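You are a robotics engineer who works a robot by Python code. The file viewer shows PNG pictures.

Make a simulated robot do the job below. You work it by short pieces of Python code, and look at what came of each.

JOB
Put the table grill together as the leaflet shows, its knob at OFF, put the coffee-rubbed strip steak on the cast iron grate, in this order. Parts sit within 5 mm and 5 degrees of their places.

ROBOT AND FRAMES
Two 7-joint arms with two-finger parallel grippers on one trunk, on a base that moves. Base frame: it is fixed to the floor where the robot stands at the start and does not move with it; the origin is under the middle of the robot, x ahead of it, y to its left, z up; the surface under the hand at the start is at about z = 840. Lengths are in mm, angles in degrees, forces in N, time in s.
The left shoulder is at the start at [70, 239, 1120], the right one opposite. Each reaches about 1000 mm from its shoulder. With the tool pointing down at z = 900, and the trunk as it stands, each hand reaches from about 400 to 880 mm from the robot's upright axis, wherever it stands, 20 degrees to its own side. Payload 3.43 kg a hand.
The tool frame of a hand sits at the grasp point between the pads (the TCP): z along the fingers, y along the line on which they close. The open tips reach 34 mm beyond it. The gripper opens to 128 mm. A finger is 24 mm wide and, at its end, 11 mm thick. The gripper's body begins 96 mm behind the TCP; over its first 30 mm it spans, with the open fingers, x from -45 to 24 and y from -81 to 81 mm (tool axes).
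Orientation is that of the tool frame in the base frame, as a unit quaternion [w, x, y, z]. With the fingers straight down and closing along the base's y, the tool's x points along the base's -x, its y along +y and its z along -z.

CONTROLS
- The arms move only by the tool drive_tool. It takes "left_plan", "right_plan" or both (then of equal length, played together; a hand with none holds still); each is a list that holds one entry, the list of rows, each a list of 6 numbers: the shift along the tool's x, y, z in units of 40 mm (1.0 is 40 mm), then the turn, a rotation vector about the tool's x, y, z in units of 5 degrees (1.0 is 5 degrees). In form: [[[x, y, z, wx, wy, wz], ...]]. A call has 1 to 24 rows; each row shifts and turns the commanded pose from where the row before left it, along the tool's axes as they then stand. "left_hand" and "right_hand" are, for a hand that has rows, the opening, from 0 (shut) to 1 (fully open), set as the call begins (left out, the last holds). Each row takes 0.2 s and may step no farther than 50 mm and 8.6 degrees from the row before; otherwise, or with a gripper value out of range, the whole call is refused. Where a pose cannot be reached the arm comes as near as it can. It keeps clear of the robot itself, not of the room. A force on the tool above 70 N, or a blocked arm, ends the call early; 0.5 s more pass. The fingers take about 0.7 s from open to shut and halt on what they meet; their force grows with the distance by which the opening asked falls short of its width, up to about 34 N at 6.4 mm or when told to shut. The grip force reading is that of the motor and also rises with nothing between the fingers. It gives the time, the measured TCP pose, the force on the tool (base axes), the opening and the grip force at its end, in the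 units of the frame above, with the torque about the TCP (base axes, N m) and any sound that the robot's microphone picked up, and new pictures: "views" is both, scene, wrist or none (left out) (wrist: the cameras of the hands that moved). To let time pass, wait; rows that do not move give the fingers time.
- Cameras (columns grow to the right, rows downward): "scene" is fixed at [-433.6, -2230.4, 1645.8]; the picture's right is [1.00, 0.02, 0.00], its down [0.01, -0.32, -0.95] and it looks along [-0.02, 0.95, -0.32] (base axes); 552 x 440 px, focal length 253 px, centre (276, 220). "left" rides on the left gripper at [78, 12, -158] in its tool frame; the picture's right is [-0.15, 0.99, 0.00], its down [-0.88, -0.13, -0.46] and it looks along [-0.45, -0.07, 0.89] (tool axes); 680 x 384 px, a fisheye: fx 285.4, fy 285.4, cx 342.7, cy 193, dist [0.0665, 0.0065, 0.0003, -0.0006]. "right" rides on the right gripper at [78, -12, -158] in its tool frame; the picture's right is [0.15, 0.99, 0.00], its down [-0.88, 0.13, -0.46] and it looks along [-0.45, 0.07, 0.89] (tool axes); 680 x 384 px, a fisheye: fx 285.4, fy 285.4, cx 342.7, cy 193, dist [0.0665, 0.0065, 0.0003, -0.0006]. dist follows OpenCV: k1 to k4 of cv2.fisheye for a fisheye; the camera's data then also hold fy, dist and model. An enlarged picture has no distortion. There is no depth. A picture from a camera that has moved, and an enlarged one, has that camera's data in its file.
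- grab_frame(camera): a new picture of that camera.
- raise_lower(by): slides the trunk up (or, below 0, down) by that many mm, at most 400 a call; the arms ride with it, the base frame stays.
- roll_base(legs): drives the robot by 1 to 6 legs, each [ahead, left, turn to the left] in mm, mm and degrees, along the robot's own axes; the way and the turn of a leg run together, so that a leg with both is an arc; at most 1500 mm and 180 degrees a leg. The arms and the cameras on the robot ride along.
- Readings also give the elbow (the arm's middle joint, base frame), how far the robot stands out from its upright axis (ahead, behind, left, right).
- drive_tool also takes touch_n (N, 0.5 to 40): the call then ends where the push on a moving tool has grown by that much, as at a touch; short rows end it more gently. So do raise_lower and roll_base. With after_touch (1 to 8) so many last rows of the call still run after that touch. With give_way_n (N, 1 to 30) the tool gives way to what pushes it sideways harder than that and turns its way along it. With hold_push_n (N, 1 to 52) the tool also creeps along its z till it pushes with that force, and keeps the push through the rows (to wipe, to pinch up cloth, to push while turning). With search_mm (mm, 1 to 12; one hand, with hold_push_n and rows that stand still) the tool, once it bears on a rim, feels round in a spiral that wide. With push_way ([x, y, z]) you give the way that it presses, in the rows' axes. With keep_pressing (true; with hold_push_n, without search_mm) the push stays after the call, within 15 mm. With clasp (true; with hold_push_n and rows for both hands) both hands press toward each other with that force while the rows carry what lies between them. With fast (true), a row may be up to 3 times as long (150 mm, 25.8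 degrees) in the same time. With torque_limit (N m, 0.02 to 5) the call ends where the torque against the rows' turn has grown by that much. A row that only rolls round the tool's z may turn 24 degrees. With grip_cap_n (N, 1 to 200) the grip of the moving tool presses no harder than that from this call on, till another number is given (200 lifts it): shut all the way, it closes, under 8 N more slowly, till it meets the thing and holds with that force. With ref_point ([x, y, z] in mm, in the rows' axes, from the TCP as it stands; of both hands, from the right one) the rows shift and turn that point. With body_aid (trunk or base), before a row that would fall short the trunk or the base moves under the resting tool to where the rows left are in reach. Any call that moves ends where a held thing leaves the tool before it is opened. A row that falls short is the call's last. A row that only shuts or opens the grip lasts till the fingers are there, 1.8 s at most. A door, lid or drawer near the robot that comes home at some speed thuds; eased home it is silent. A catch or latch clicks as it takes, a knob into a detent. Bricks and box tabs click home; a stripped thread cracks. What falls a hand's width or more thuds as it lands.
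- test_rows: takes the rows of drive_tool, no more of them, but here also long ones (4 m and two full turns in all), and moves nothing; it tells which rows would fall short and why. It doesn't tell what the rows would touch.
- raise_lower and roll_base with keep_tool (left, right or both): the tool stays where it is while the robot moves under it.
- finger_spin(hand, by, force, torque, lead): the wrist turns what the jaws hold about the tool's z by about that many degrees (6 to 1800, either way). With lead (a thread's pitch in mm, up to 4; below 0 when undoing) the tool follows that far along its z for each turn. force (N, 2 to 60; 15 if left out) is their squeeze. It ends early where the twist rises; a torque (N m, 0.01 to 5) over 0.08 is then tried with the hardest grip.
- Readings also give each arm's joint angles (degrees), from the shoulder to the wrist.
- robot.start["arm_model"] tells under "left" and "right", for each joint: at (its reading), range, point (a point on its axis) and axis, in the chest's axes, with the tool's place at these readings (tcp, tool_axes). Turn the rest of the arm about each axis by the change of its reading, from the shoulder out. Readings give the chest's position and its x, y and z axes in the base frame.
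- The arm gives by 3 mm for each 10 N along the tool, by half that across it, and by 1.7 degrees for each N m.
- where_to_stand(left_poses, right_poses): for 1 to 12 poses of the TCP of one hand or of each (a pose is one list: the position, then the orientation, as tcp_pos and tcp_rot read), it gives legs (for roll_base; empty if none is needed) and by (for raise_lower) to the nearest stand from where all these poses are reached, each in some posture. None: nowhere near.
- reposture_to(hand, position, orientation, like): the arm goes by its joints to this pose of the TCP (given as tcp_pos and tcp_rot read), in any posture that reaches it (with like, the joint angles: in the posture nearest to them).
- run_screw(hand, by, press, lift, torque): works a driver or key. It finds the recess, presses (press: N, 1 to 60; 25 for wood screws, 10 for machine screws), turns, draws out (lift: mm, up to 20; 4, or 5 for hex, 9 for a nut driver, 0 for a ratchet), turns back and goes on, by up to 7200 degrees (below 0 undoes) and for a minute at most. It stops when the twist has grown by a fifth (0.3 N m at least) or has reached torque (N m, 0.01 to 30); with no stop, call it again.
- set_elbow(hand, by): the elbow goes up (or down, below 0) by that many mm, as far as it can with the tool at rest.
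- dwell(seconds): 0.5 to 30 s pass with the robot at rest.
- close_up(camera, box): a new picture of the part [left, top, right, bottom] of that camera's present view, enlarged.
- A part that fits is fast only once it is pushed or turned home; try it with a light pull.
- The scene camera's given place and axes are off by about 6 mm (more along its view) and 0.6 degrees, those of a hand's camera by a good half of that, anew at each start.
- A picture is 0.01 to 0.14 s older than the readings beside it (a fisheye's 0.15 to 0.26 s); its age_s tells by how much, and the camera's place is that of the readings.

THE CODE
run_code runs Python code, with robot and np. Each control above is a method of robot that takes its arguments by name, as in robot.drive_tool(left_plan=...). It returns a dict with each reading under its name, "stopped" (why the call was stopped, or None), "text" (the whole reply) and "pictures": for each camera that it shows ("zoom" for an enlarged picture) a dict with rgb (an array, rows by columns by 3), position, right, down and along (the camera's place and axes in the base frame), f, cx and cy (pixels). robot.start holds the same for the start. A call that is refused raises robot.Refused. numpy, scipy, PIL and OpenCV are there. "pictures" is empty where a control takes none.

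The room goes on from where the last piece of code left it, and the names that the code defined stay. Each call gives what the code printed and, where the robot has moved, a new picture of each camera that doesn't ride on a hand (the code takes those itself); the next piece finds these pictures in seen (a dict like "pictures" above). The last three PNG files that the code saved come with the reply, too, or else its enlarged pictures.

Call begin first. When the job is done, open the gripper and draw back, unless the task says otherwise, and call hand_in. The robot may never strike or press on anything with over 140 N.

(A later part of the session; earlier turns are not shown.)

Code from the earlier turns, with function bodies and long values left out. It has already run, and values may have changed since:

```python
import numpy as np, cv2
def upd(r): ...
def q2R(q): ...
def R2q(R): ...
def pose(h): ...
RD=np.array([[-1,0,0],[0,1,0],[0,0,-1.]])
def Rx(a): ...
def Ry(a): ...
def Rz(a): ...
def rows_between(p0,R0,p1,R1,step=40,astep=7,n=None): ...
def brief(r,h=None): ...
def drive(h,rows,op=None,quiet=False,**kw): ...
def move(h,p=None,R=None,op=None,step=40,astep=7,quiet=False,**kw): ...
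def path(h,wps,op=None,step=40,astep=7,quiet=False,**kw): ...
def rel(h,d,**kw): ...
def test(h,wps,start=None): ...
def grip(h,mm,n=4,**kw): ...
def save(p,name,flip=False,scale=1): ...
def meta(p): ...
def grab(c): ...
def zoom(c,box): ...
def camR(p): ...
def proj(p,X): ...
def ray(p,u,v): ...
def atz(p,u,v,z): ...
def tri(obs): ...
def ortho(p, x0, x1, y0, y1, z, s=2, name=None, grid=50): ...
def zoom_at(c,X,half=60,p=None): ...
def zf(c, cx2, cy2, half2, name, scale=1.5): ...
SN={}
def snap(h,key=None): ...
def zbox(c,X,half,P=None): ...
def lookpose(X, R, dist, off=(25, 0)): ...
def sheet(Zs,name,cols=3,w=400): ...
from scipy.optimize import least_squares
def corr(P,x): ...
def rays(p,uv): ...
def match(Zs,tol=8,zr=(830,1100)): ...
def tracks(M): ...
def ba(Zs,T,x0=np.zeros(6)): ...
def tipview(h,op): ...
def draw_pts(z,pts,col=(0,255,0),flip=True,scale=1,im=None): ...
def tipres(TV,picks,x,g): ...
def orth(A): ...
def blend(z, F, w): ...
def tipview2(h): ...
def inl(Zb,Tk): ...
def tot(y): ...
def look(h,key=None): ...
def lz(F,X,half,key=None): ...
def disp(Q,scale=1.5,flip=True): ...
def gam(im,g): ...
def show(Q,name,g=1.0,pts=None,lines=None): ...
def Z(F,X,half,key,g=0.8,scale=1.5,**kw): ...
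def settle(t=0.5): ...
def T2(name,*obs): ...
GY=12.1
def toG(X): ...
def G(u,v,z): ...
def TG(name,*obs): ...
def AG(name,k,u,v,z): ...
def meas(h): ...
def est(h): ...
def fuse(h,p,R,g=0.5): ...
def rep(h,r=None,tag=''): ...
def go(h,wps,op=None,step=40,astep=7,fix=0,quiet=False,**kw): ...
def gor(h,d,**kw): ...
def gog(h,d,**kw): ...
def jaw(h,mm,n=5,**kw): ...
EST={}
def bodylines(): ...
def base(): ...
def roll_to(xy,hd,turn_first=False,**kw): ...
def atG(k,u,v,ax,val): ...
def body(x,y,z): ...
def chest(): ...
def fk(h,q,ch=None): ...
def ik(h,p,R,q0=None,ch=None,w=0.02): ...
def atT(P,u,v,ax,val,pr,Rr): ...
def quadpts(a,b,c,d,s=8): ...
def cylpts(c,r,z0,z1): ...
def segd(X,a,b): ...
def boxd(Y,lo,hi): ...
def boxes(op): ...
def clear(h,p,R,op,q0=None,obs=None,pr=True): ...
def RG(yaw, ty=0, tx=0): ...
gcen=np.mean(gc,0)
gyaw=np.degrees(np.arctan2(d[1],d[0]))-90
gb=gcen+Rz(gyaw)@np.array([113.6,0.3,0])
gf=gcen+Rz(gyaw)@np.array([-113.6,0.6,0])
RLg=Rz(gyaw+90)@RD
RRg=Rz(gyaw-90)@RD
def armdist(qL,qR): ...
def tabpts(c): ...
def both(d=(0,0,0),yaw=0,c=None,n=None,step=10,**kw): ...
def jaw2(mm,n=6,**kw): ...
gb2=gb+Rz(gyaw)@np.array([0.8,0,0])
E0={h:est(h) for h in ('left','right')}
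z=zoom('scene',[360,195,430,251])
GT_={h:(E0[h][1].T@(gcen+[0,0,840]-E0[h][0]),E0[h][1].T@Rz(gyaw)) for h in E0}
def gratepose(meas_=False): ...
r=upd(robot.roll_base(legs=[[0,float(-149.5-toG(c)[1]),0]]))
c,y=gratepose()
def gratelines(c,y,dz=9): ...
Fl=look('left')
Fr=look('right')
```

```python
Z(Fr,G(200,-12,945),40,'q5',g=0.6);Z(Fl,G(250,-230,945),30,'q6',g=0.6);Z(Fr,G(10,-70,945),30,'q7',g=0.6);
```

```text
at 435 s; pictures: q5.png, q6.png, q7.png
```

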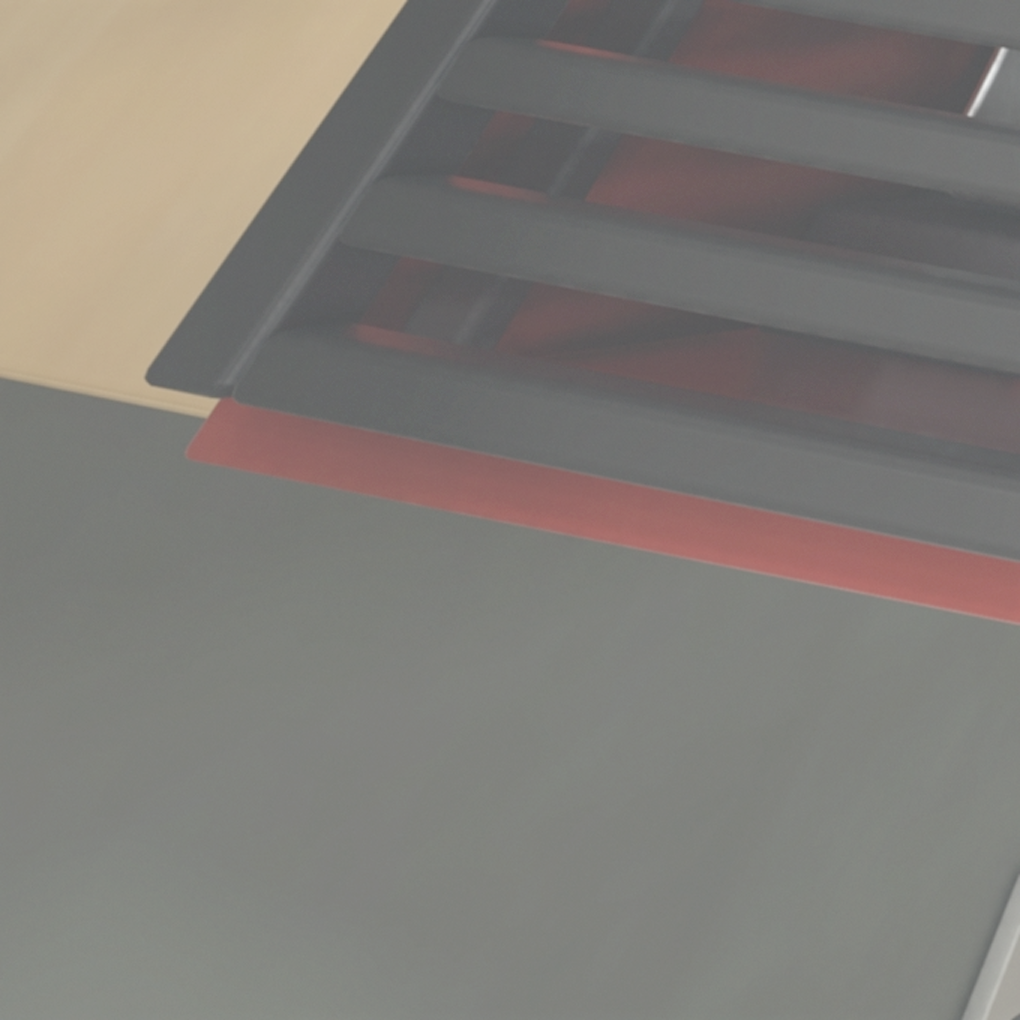

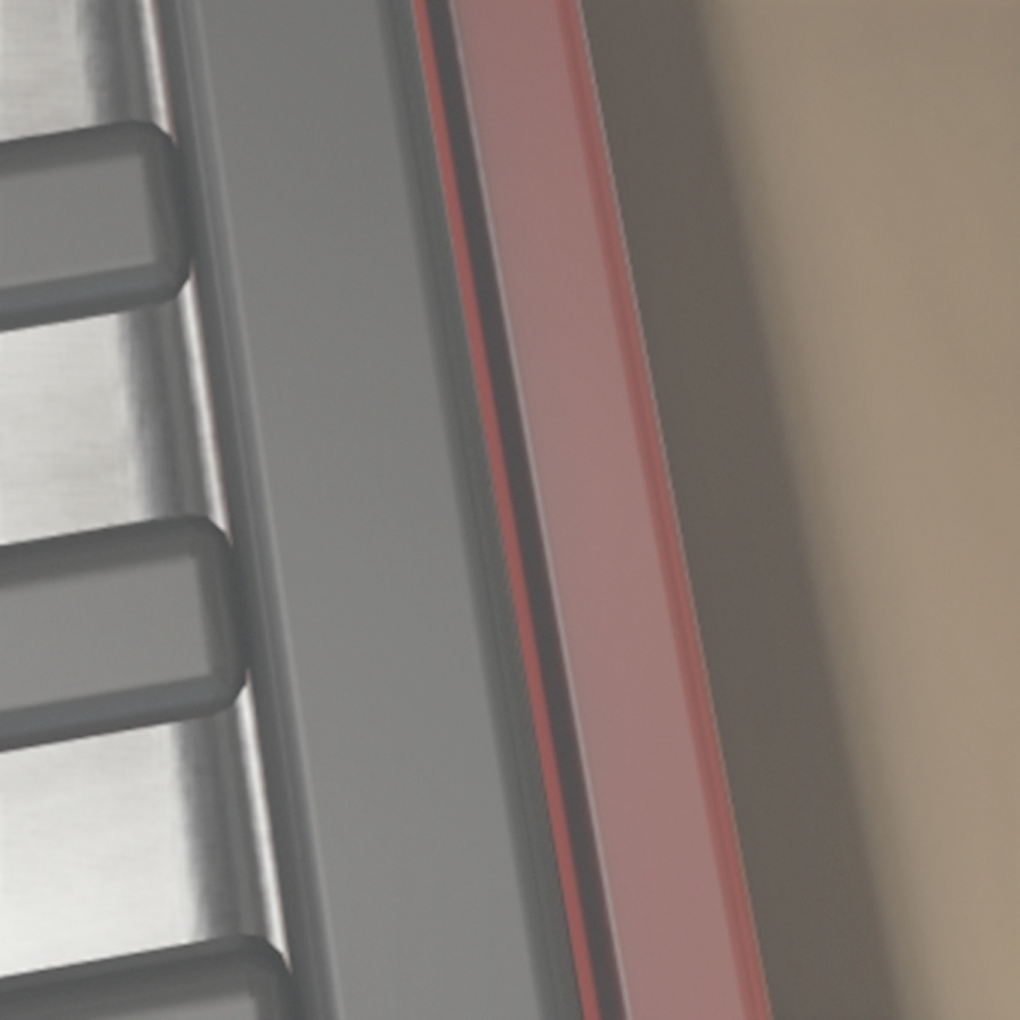

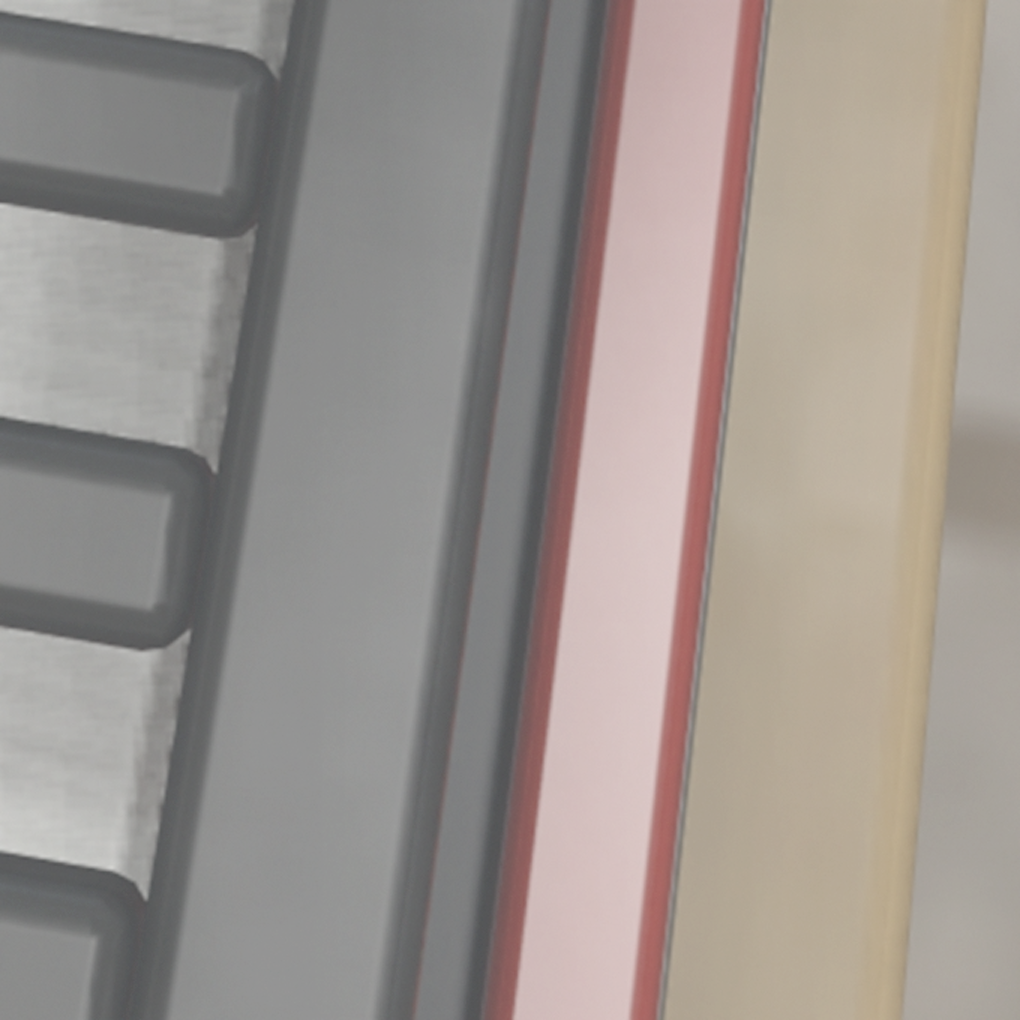

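```python
zt=952
AG('grate back edge','q6',505,540,zt-1);AG('wall back outer','q6',680,540,935);AG('wall back inner','q6',545,540,935)
AG('grate front edge','q7',478,540,zt-1);AG('wall front inner','q7',540,540,935);AG('wall front outer','q7',702,540,935)
AG('grate left edge','q5',600,475,zt-1);AG('grate left edge','q5',1015,560,zt-1);AG('wall left outer','q5',600,540,935);AG('wall left outer','q5',1015,624,935);AG('grate corner','q5',144,380,zt-1);AG('body corner','q5',185,456,935)
```

```text
grate back edge [ 249.6 -232.3  951. ]
wall back outer [ 259.3 -234.2  935. ]
wall back inner [ 252.7 -233.2  935. ]
grate front edge [ 10.9 -67.4 951. ]
wall front inner [  8.1 -67.4 935. ]
wall front outer [  0.2 -68.6 935. ]
grate left edge [193.1  -9.6 951. ]
grate left edge [139.   -9.6 951. ]
wall left outer [203.5   1.7 935. ]
wall left outer [146.2   1.5 935. ]
grate corner [255.9  -9.8 951. ]
body corner [263.7   1.9 935. ]
at 435 s; pictures: none, as the robot has not moved
```

```python
r=both(Rz(GY)@np.array([0,0.3,-20]),step=1.0,touch_n=5); settle(); rep('left');rep('right'); c,y=gratepose()
```

```text
left p [501.1 310.  976.8] G [ 242.9 -148.1  976.8] F [1.5, 1.2, -3.8] T [-0.29, -0.18, -0.11] op 11.9 gf 33.9
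 right p [279.3 261.4 976.7] G [  15.8 -149.1  976.7] F [-3.2, -0.4, -5.6] T [0.07, -0.13, -0.01] op 11.9 gf 33.6
   STOPPED: stopped in row 19 (right hand): the force on the tool changed by as much as was asked; the commanded pose now lies on the row's line, as far along as the tool got
   >> stopped in row 19 (right hand): the force on the tool changed by as much as was asked; the commanded pose now lies on the row's line, as far along as the tool got
 left p [501.1 310.  976.8] G [ 242.9 -148.1  976.8] F [2.0, -0.4, -5.3] T [-0.39, -0.24, 0.02] op 11.9 gf 34.1
 right p [279.3 261.4 976.7] G [  15.8 -149.1  976.7] F [-1.6, 0.0, -6.5] T [0.07, -0.05, 0.14] op 11.9 gf 34.0
grate bottom centre [ 129.36 -149.35  930.98] yaw 0.33 ends [ 128.7  -148.9   930.87] [ 130.02 -149.8   931.1 ]
at 439 s; pictures: scene
```

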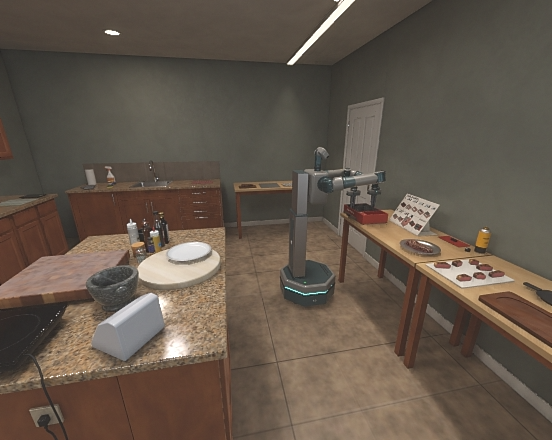

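```python
r=both([0,0,-3],step=0.75); settle(); rep('left');rep('right'); c,y=gratepose(True)
z=zoom('scene',[340,195,400,243]);save(z,'b.png',scale=2)
```

```text
left p [501.1 310.  975. ] G [ 242.9 -148.1  975. ] F [2.6, 1.1, -3.0] T [-0.01, 0.2, 0.03] op 11.9 gf 34.2
 right p [279.3 261.2 974.8] G [  15.8 -149.3  974.8] F [-2.3, -0.7, 1.9] T [-0.09, -0.1, 0.06] op 11.9 gf 33.9
 left p [501.1 310.  975. ] G [ 242.9 -148.1  975. ] F [2.2, 0.0, -0.9] T [-0.04, -0.19, 0.08] op 11.9 gf 34.4
 right p [279.3 261.2 974.8] G [  15.8 -149.3  974.8] F [-1.5, -1.0, 2.6] T [0.0, -0.03, 0.12] op 11.9 gf 33.8
grate bottom centre [ 129.31 -149.43  930.78] yaw 0.44 ends [ 128.65 -148.91  930.87] [ 129.98 -149.94  930.69]
at 441 s; pictures: scene, b.png
```

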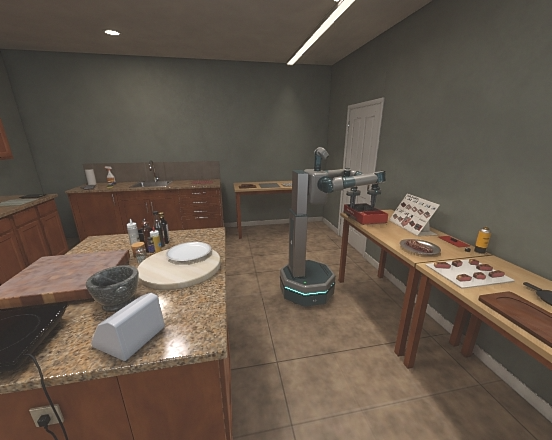

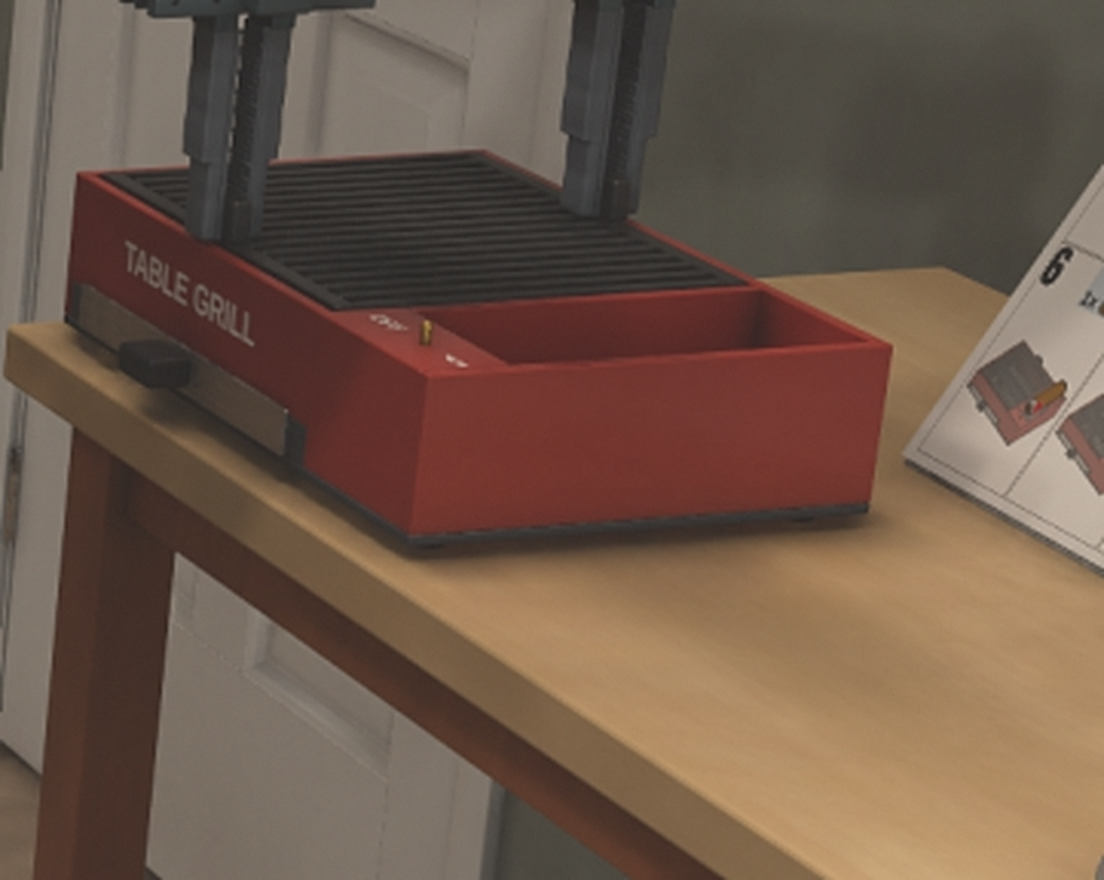

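```python
jaw2(36,n=5); both([0,0,70],step=12)
go('right',[(G(20,-330,1120),RG(-90)),(G(70,-370,1130),RG(0))],op=128,step=30)
go('left',[(G(200,-100,1150),RG(90)),(G(90,-110,1150),RG(0))],op=128,step=30); settle()
F=look('left'); Z(F,G(130,-148,936),150,'q8',g=0.6,lines=bodylines())
F=look('right'); Z(F,G(130,-345,900),130,'q9',g=0.6);Z(F,G(25,-347,945),30,'stem1',g=0.7);
```

```text
left p [501.3 310.  975.4] G [ 243.  -148.2  975.4] F [0.2, -0.2, 0.8] T [-0.01, 0.03, -0.01] op 35.8 gf 0.1
 right p [279.2 261.1 975.4] G [  15.6 -149.3  975.4] F [0.6, -0.6, -0.5] T [0.0, -0.01, 0.01] op 35.9 gf 0.0
 left p [ 501.4  310.2 1046. ] G [ 243.2 -148.  1046. ] F [0.0, 0.0, 0.7] T [-0.02, 0.03, 0.03] op 35.8 gf 0.0
 right p [ 279.6  261.3 1044.8] G [  16.1 -149.3 1044.8] F [-0.3, 0.5, -0.3] T [-0.02, -0.02, 0.0] op 35.9 gf 0.1
 right p [ 378.1   56.2 1129.8] G [  69.4 -370.4 1129.8] F [0.0, 0.7, -0.2] T [0.03, 0.0, 0.02] op 127.7 gf 0.0
 left p [ 343.4  314.7 1150.3] G [  89.7 -110.4 1150.3] F [-0.3, 0.0, 0.6] T [0.02, -0.01, -0.01] op 127.9 gf 0.2
at 455 s; pictures: scene, q8.png, q9.png, stem1.png
```

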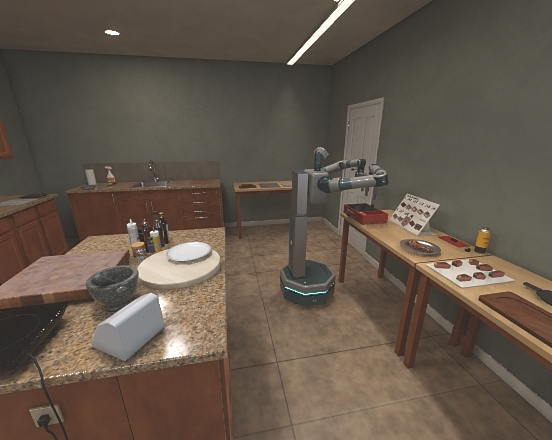

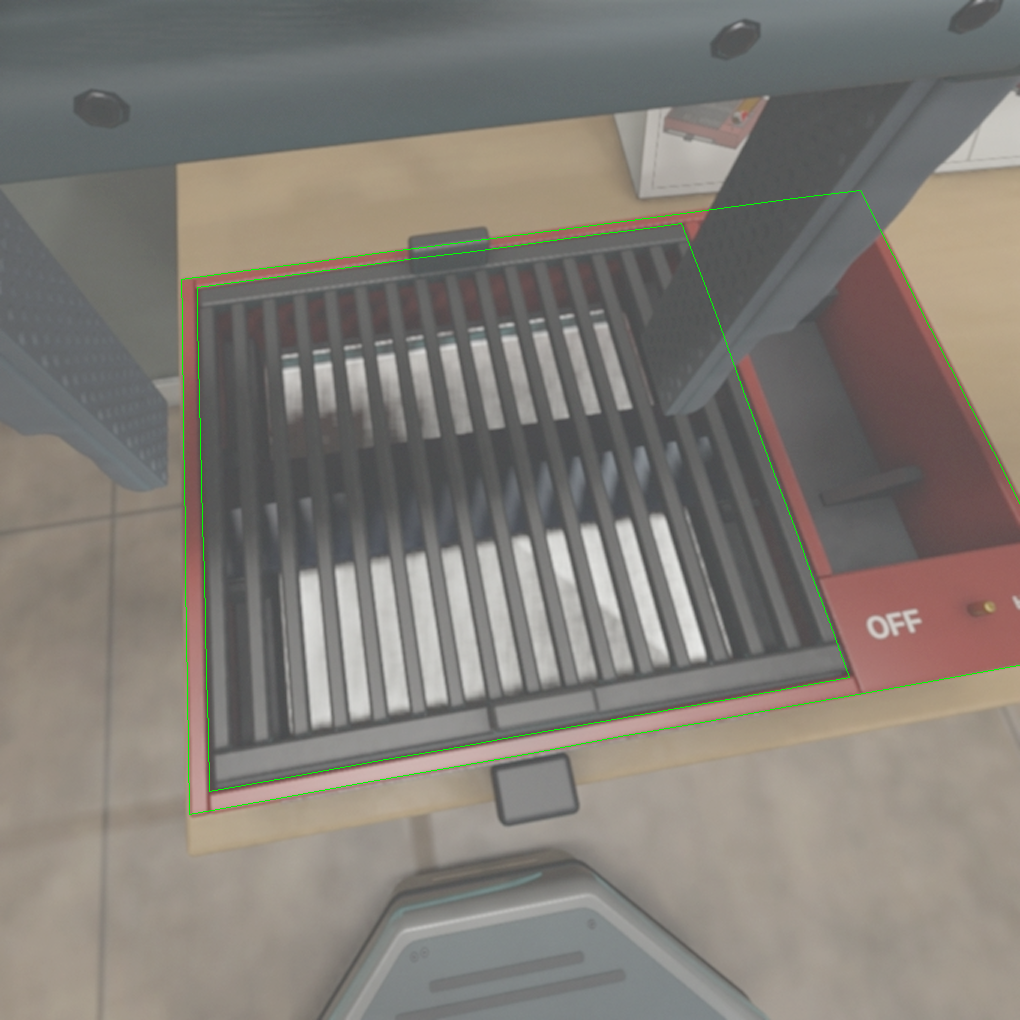

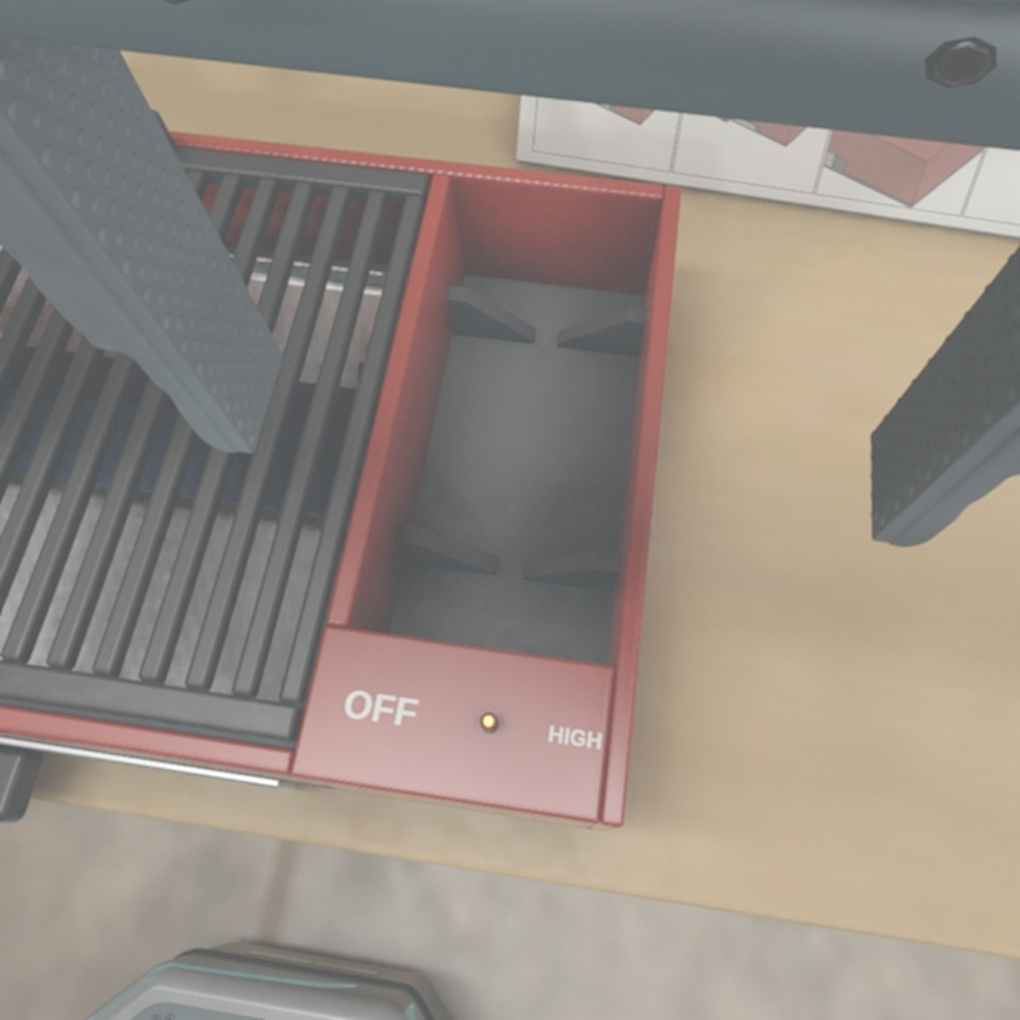

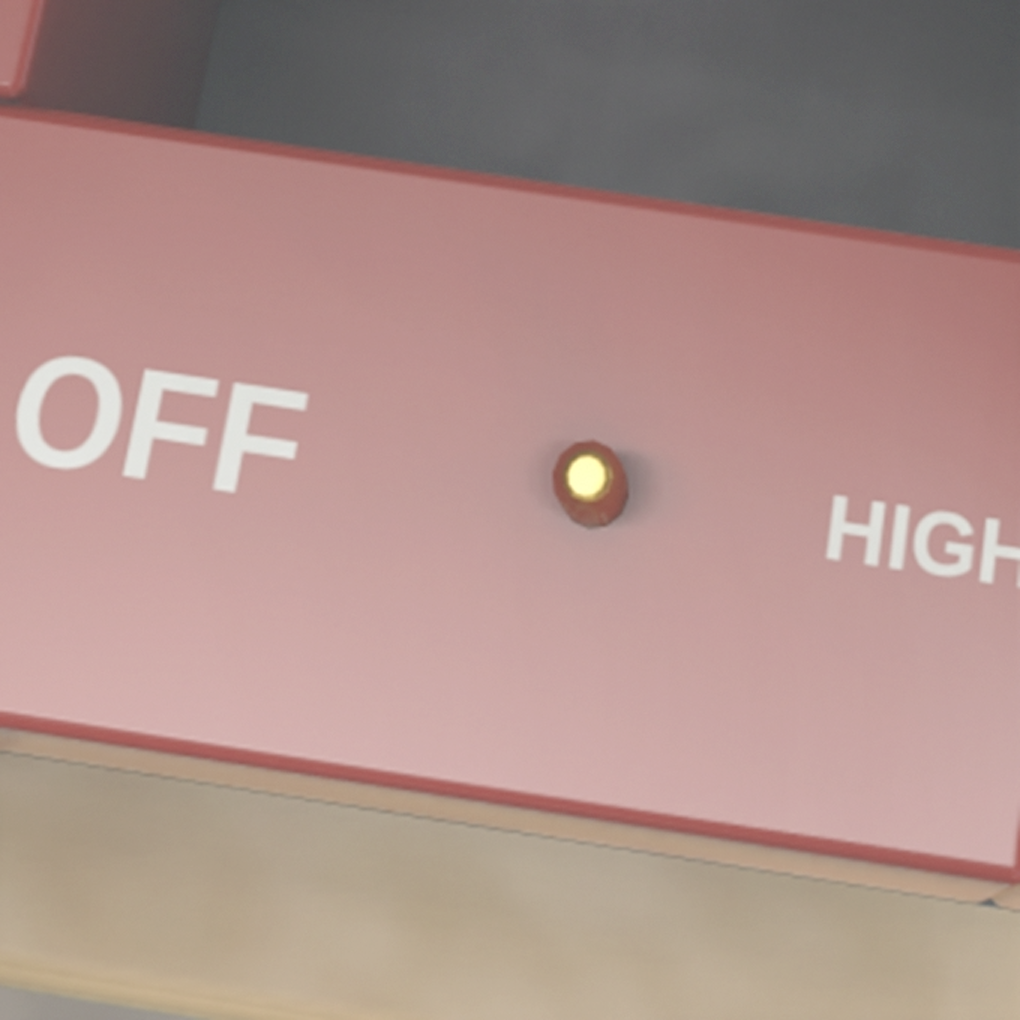

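```python
Z(F,G(100,-345,875),45,'bay1',g=0.5)
R=RG(-180,-15,0); p=G(150,-345,1080); clear('right',p,R,128)
go('left',(G(90,-30,1180),RG(0)))
go('right',[(G(120,-380,1130),RG(-90)),(p,R)],step=30); settle()
F=look('right'); Z(F,G(90,-345,885),70,'bay2',g=0.5);Z(F,G(25,-347,945),30,'stem2',g=0.7);
```

```text
[ 150. -345. 1080.] ikerr 0.0 [119, 30, -123, 93, -54, 82, 49] {'leaf': ('cam', 215), 'strut': ('fing+', 337), 'can': ('body', 719), 'grill': ('tip+', 108), 'plate': ('tip+', 452), 'wall': ('cam', 332), 'table': ('tip+', np.float64(204.1))}
 left p [ 330.   392.8 1178.2] G [  92.9  -31.3 1178.2] F [-0.8, -0.4, -0.3] T [0.02, -0.02, 0.02] op 127.9 gf 0.0
 right p [ 451.4   99.  1080.1] G [ 150.  -344.  1080.1] F [0.4, 0.5, -0.8] T [-0.02, -0.01, -0.01] op 127.7 gf 0.0
at 464 s; pictures: scene, bay1.png, bay2.png, stem2.png
```

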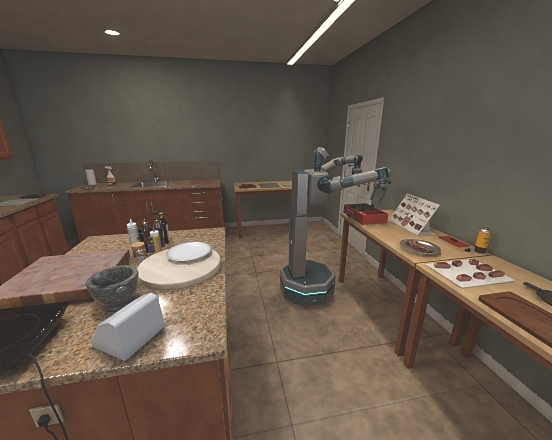

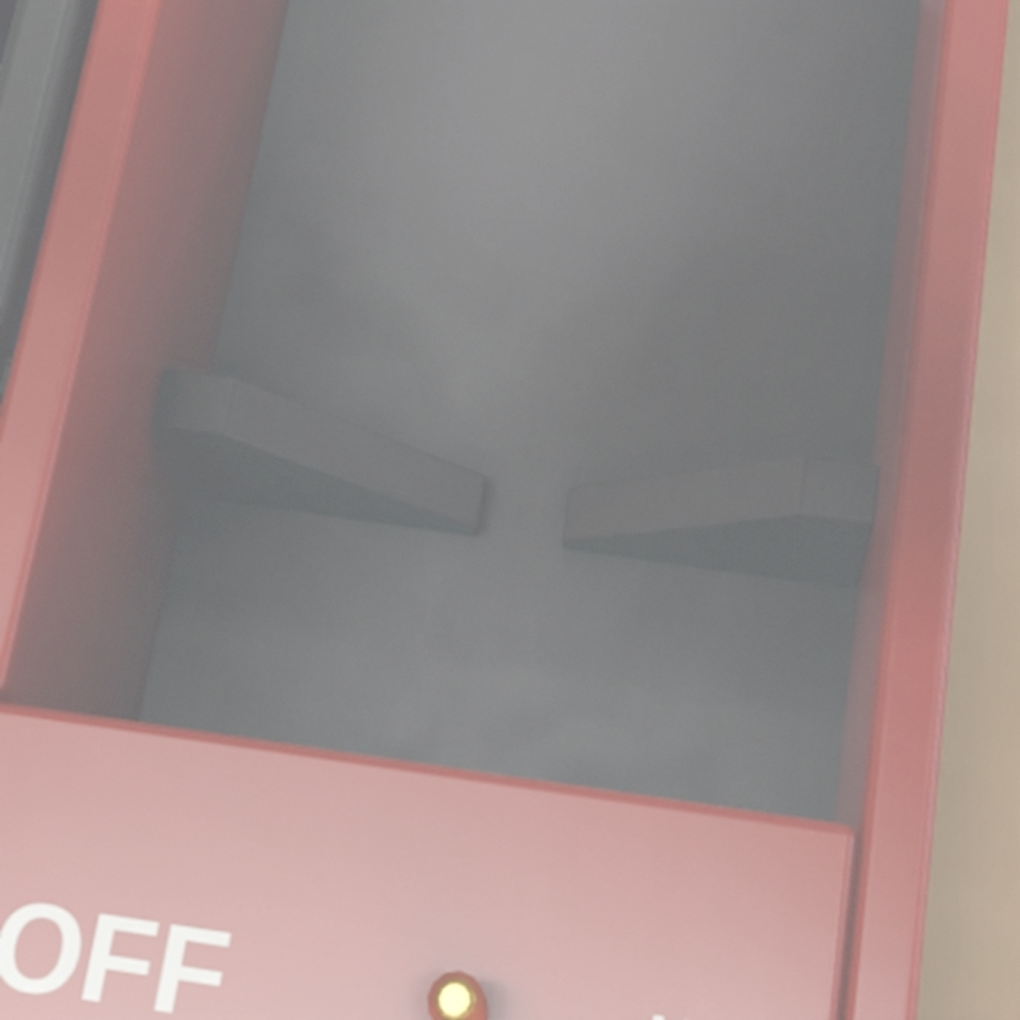

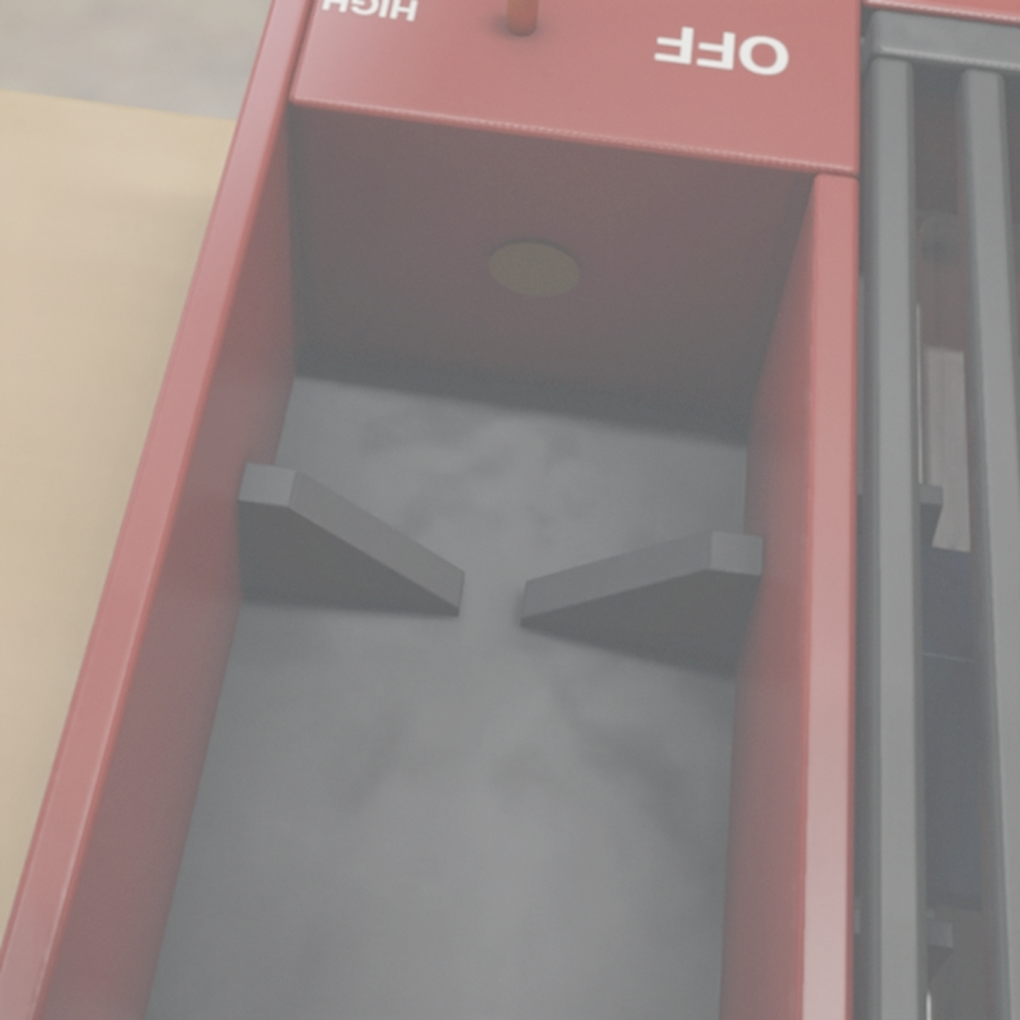

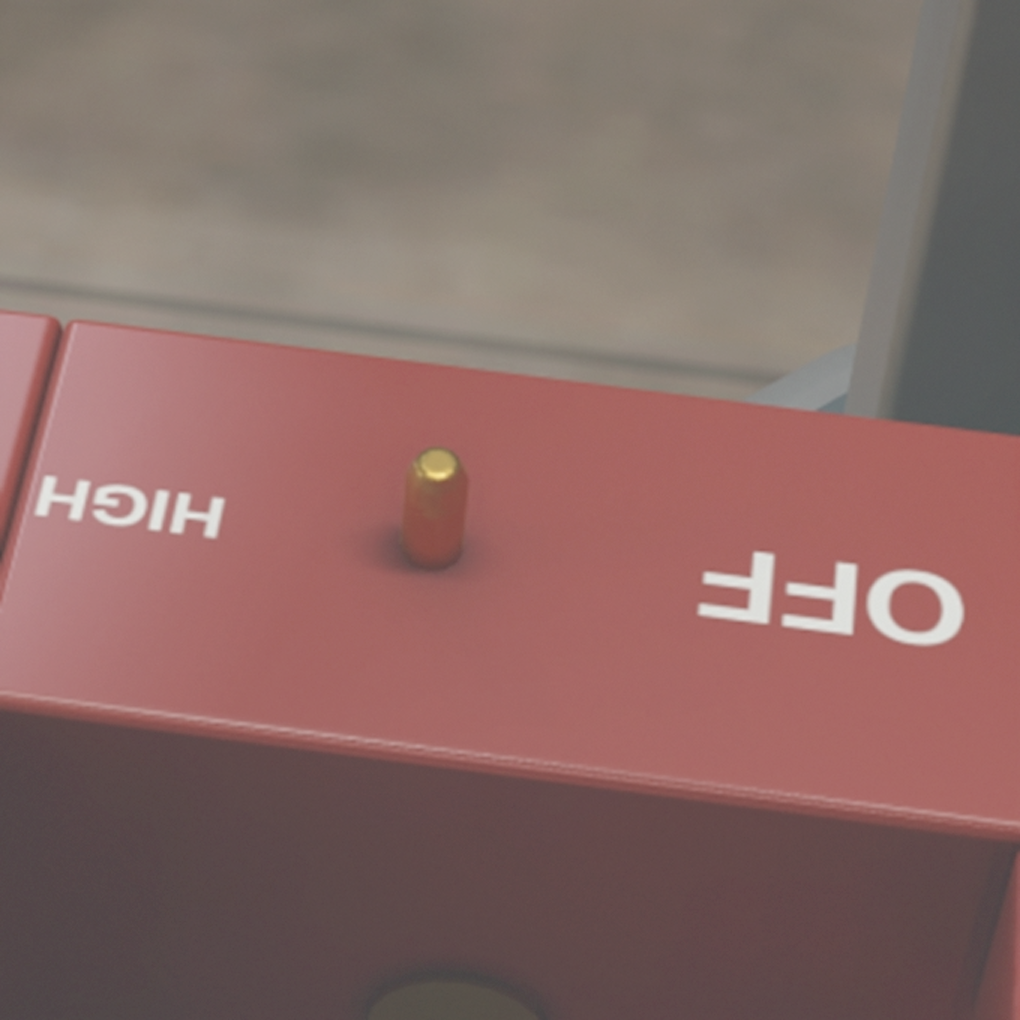

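```python
print('seat',atG('bay2',534,269,0,51.3),atG('bay2',488,265,0,51.3),atG('bay2',580,273,0,51.3))
TG('cradle R top inner back',('bay1',807,456),('bay2',289,506));TG('cradle R top inner front',('bay1',802,513),('bay2',297,469))
TG('cradle R foot back',('bay1',568,490),('bay2',459,612));TG('cradle R foot front',('bay1',562,545),('bay2',464,571))
TG('cradle L top inner back',('bay1',237,379),('bay2',709,571));TG('cradle L foot back',('bay1',487,477),('bay2',523,625))
TG('cradle R wall back',('bay1',878,466),('bay2',238,500));TG('cradle L wall back',('bay1',163,368),('bay2',762,576))
ST1=TG('stem top',('stem1',586,476),('stem2',437,463))
TG('F corner',('stem1',309,394),('stem2',697,615));TG('H corner',('stem1',834,495),('stem2',218,538))
for n,u,v in [('panel back R',290,103),('panel back L',858,177),('divider inner',815,178)]: AG(n,'bay2',u,v,935.5)
for n,u,v in [('back inner L',449,177),('back inner R',662,199),('panel R',611,666),('div',349,625),('outer BR',682,188)]: AG(n,'q9',u,v,935.5)
for n,u,v in [('back cradle foot L',534,342),('back cradle foot R',557,346)]: AG(n,'q9',u,v,857)
AG('stem L','stem1',552,480,945);AG('stem R','stem1',622,485,945);AG('stem base','stem2',432,546,936)
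```

```text
seat [  51.3  -345.42  895.6 ] [  51.3  -354.54  894.76] [  51.3  -336.36  896.45]
cradle R top inner back [ 105.8 -383.2  889.8] [0.04, 0.04]
cradle R top inner front [  98.3 -383.4  889.6] [0.1, 0.1]
cradle R foot back [ 105.8 -350.8  856.5] [0.22, 0.22]
cradle R foot front [  97.7 -351.2  857.3] [0.14, 0.14]
cradle L top inner back [ 105.7 -306.7  888.9] [0.08, 0.08]
cradle L foot back [ 106.1 -338.7  855.8] [0.2, 0.2]
cradle R wall back [ 105.9 -392.6  889.4] [0.03, 0.03]
cradle L wall back [ 105.5 -297.1  889.9] [0.21, 0.21]
stem top [  26.7 -353.4  951.1] [0.07, 0.07]
F corner [  31.  -327.8  939.6] [0.07, 0.07]
H corner [  29.4 -373.5  939.7] [0.08, 0.08]
panel back R [  49.7 -393.1  935.5]
panel back L [  49.1 -289.1  935.5]
divider inner [  50.6 -296.8  935.5]
back inner L [ 255.3 -295.1  935.5]
back inner R [ 256.4 -392.2  935.5]
panel R [  52.2 -392.1  935.5]
div [  52.9 -297.3  935.5]
outer BR [ 263.8 -400.7  935.5]
back cradle foot L [ 217.7 -338.8  857. ]
back cradle foot R [ 217.  -350.6  857. ]
stem L [  26.6 -350.1  945. ]
stem R [  27.1 -356.   945. ]
stem base [  23.6 -353.6  936. ]
at 464 s; pictures: none, as the robot has not moved
```

```python
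go('right',(G(100,-400,1200),RG(-150,0,0)),step=30)
go('left',(G(40,50,1200),RG(0,10,0)))
roll_to(G(-330,-820,0),GY)
print(toG(est('right')[0]),toG(est('left')[0]))
Rh=Rz(GY)@Ry(-90)@RD@Rz(180); print(Rz(-GY)@Rh)
C0=G(546,-1079,0)
q=None
for u,z in [(300,1050),(380,945),(546-26,935)]:
    q,_=clear('right',G(u,-1079,z),Rh,100,q)
test('right',[(G(300,-1079,1100),RG(-180,45,0)),(G(300,-1079,1050),Rh),(G(380,-1079,945),Rh),(G(520,-1079,935),Rh)])
```

```text
right p [ 413.8   32.9 1200.3] G [  99.4 -400.8 1200.3] F [-0.8, -0.3, -0.5] T [0.01, 0.04, 0.0] op 127.7 gf 0.0
 left p [ 261.3  461.2 1200.4] G [  40.1   50.  1200.4] F [-0.7, -0.3, -0.5] T [0.03, 0.04, -0.01] op 127.9 gf 0.0
base [  90.7 -458.    12.9] G [-319.42 -812.99    0.  ]
 left p [ 502.8 -165.1 1201.1] G [ 144.9 -613.  1201.1] F [0.4, -0.2, 0.1] T [0.04, 0.05, -0.01] op 127.9 gf 0.1
 right p [ 659.  -592.3 1199.7] G [  208.  -1063.5  1199.7] F [0.7, -0.4, -0.5] T [0.02, 0.01, 0.01] op 127.7 gf 0.0
[  208.05 -1063.47  1199.67] [ 144.94 -612.99 1201.1 ]
[[ 0.  0.  1.]
 [ 0. -1. -0.]
 [ 1.  0. -0.]]
[  300. -1079.  1050.] ikerr 0.0 [10, -16, 18, 135, -163, 56, -28] {'leaf': ('tip-', 295), 'strut': ('tip-', 376), 'can': ('tip+', 184), 'grill': ('upper', 507), 'plate': ('fore', 56), 'wall': ('tip-', 296), 'table': ('elbow', np.float64(-76.6))}
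[  380. -1079.   945.] ikerr 0.0 [9, -11, 15, 113, -157, 34, -33] {'leaf': ('fing-', 280), 'strut': ('fing-', 363), 'can': ('tip-', 107), 'grill': ('upper', 539), 'plate': ('fore', -13), 'wall': ('tip-', 216), 'table': ('elbow', np.float64(-84.2))}
[  520. -1079.   935.] ikerr 0.0 [26, -7, 14, 86, -156, 23, -35] {'leaf': ('body', 277), 'strut': ('body', 361), 'can': ('tip+', 16), 'grill': ('upper', 548), 'plate': ('fore', -27), 'wall': ('tip-', 76), 'table': ('elbow', np.float64(-43.2))}
6 rows: right hand would fall short: row 4, 5, 6 (row 4: joint 5 at its end (1 is at the shoulder); short by 28.0 mm and 25.0 degrees; another posture of the arm reaches the last pose; with body_aid the robot looks for a place from which the rows are in reach)
at 471 s; pictures: scene
```

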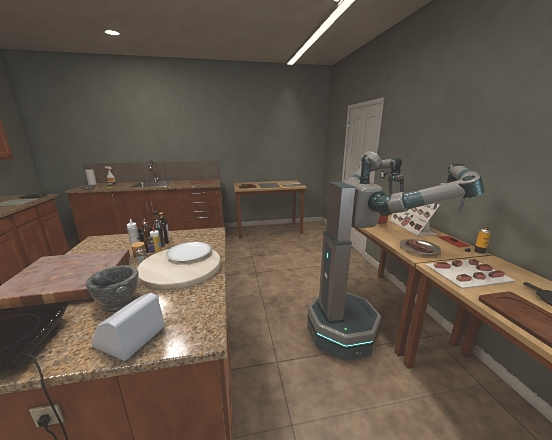

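```python
R=RG(-180,55,0); p=G(330,-1079,1060); clear('right',p,R,128,[110,30,-110,110,-100,50,60]); test('right',[(p,R)])
```

```text
[  330. -1079.  1060.] ikerr 0.0 [101, 56, -109, 131, -149, 71, 91] {'leaf': ('tip-', 276), 'strut': ('tip-', 359), 'can': ('tip-', 160), 'grill': ('fing-', 613), 'plate': ('tip-', 172), 'wall': ('tip-', 265), 'table': ('tip+', np.float64(190.7))}
3 rows: every row is in reach
at 471 s; pictures: scene
```

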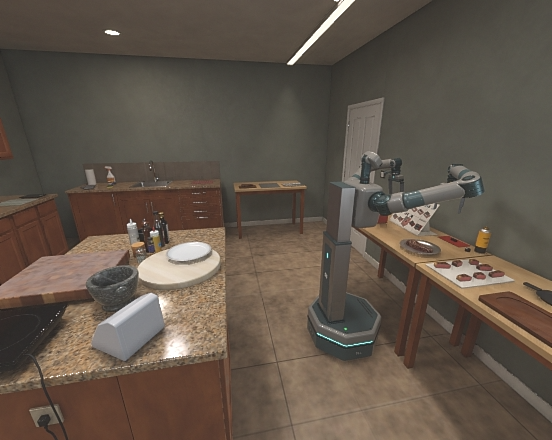

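```python
go('right',(p,R),step=30)
Rl=Rz(GY-50)@Ry(-55)@RD; pl=G(270,-800,1080); clear('left',pl,Rl,128); test('left',[(pl,Rl)]); settle()
F=look('right'); z=lz(F,G(546,-1079,935),90); SN['c1']=disp(z,1.5,flip=False); show(SN['c1'],'c1.png',g=0.8)
```

```text
right p [ 781.3 -581.1 1060.4] G [  330.1 -1078.1  1060.4] F [0.6, 0.0, 0.4] T [0.0, -0.02, -0.01] op 127.7 gf 0.0
[ 270. -800. 1080.] ikerr 0.0 [84, 40, -86, 127, -131, 51, -131] {'leaf': ('tip+', 89), 'strut': ('fing+', 139), 'can': ('tip+', 326), 'grill': ('upper', 204), 'plate': ('tip-', 186), 'wall': ('tip+', 281), 'table': ('tip+', np.float64(210.7))}
3 rows: every row is in reach
at 474 s; pictures: scene, c1.png
```

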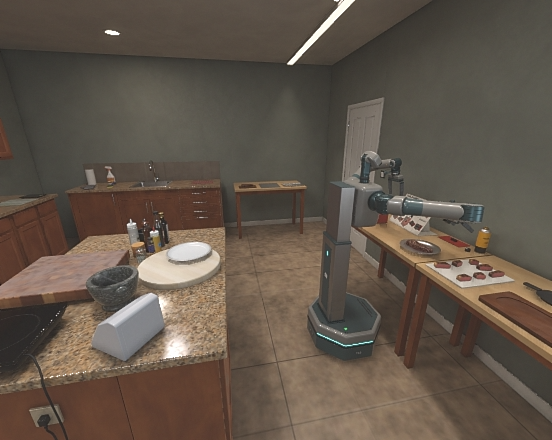

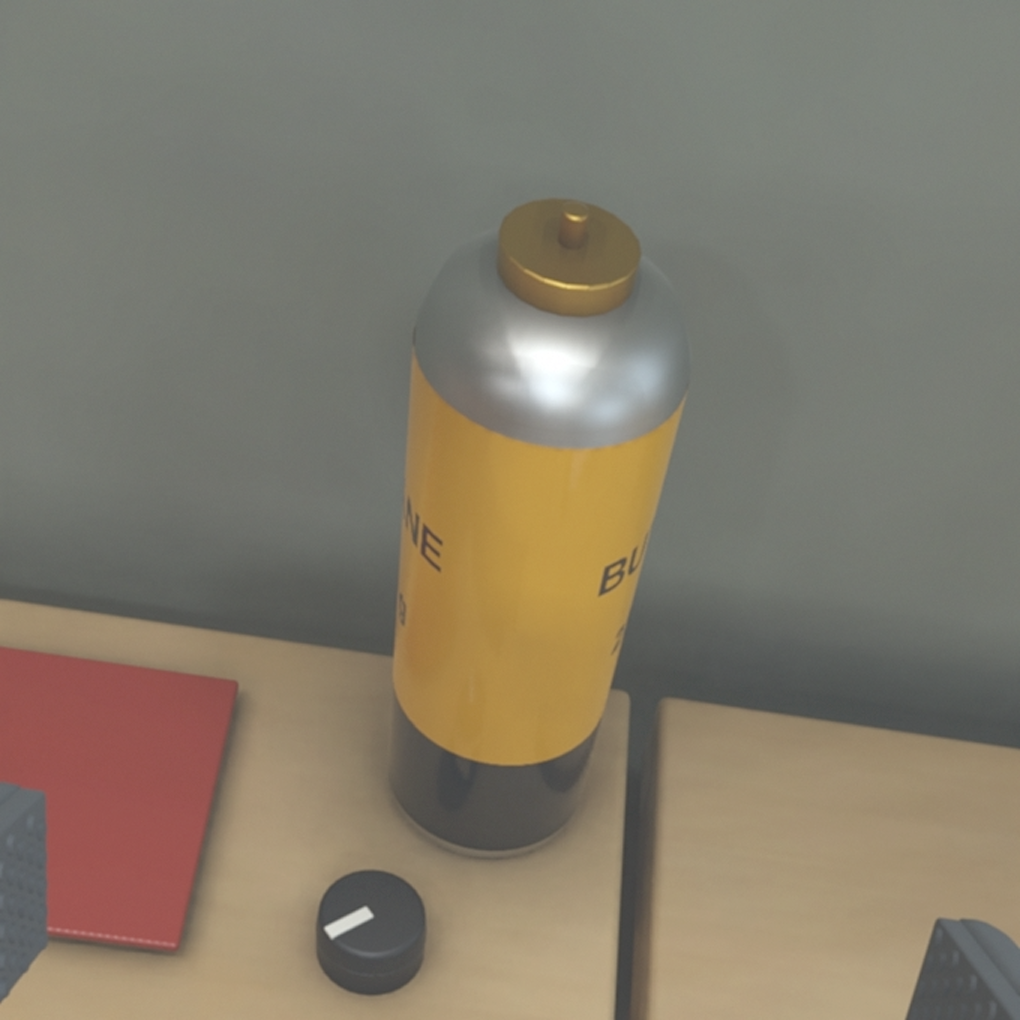

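```python
go('left',(pl,Rl),step=30); settle()
F=look('left'); Z(F,G(546,-1079,935),70,'c2',g=0.8);
```

```text
left p [ 664.1 -320.8 1079.4] G [ 270.  -799.  1079.4] F [-0.3, -0.8, -0.9] T [-0.03, 0.03, -0.03] op 127.9 gf 0.1
at 478 s; pictures: scene, c2.png
```

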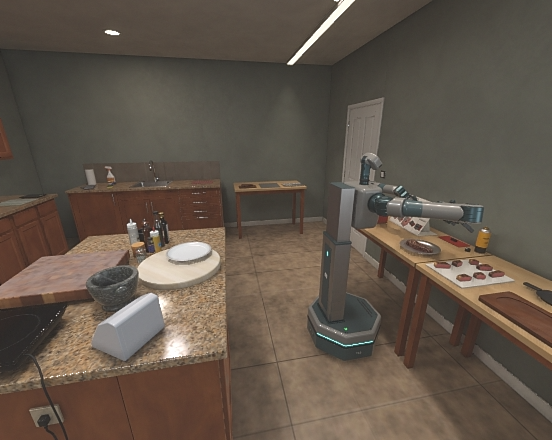

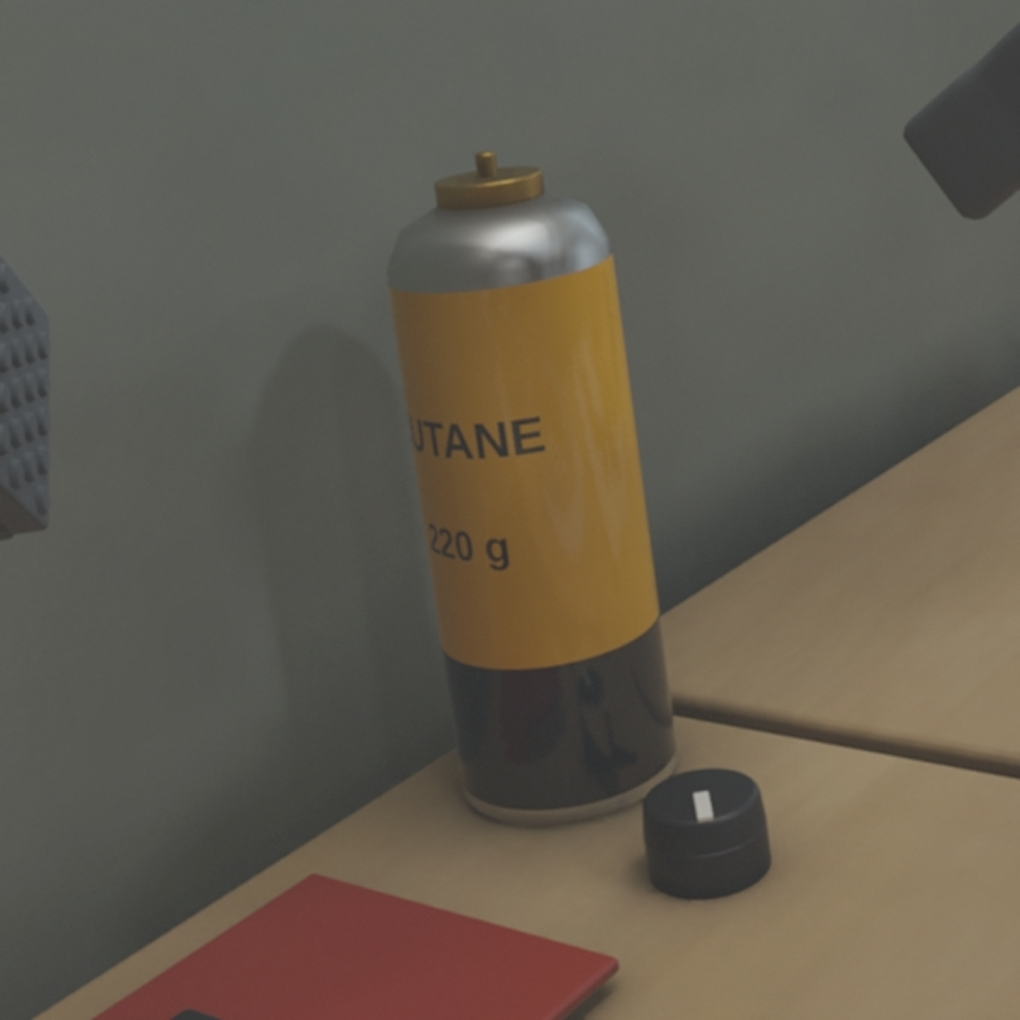

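```python
tipc=TG('valve tip',('c1',575,209),('c2',485,154))
sil=[('c1',411,365,1),('c1',394,680,1),('c1',686,398,-1),('c1',604,715,-1),('c2',389,285,1),('c2',443,650,1),('c2',612,257,-1),('c2',659,612,-1)]
def f(x):
    out=[]
    for k,u,v,s in sil:
        o,d=ray(SN[k],u,v); d2=d[:2]/np.linalg.norm(d[:2]); e=x[:2]-o[:2]; out.append(abs(e[0]*d2[1]-e[1]*d2[0])-x[2])
    return out
s=least_squares(f,np.r_[tipc[:2],33]); print(toG(np.r_[s.x[:2],0]),s.x[2],np.round(s.fun,2)); C0=np.r_[s.x[:2],0]
k1=TG('knob mark inner',('c1',370,912),('c2',701,792));k2=TG('knob mark outer',('c1',327,933),('c2',705,821))
print(np.degrees(np.arctan2(*(k2-k1)[[1,0]]))-GY)
```

```text
valve tip [  546.8 -1080.3  1035.3] [0.95, 0.95]
[  546.26 -1080.58     0.  ] 32.979762468013654 [ 0.48 -0.39 -0.25  0.34 -0.03 -0.06 -0.17  0.06]
knob mark inner [  474.  -1050.5   863.1] [0.78, 0.78]
knob mark outer [  465.  -1039.    862.2] [0.99, 0.99]
127.93017577183934
at 478 s; pictures: none, as the robot has not moved
```

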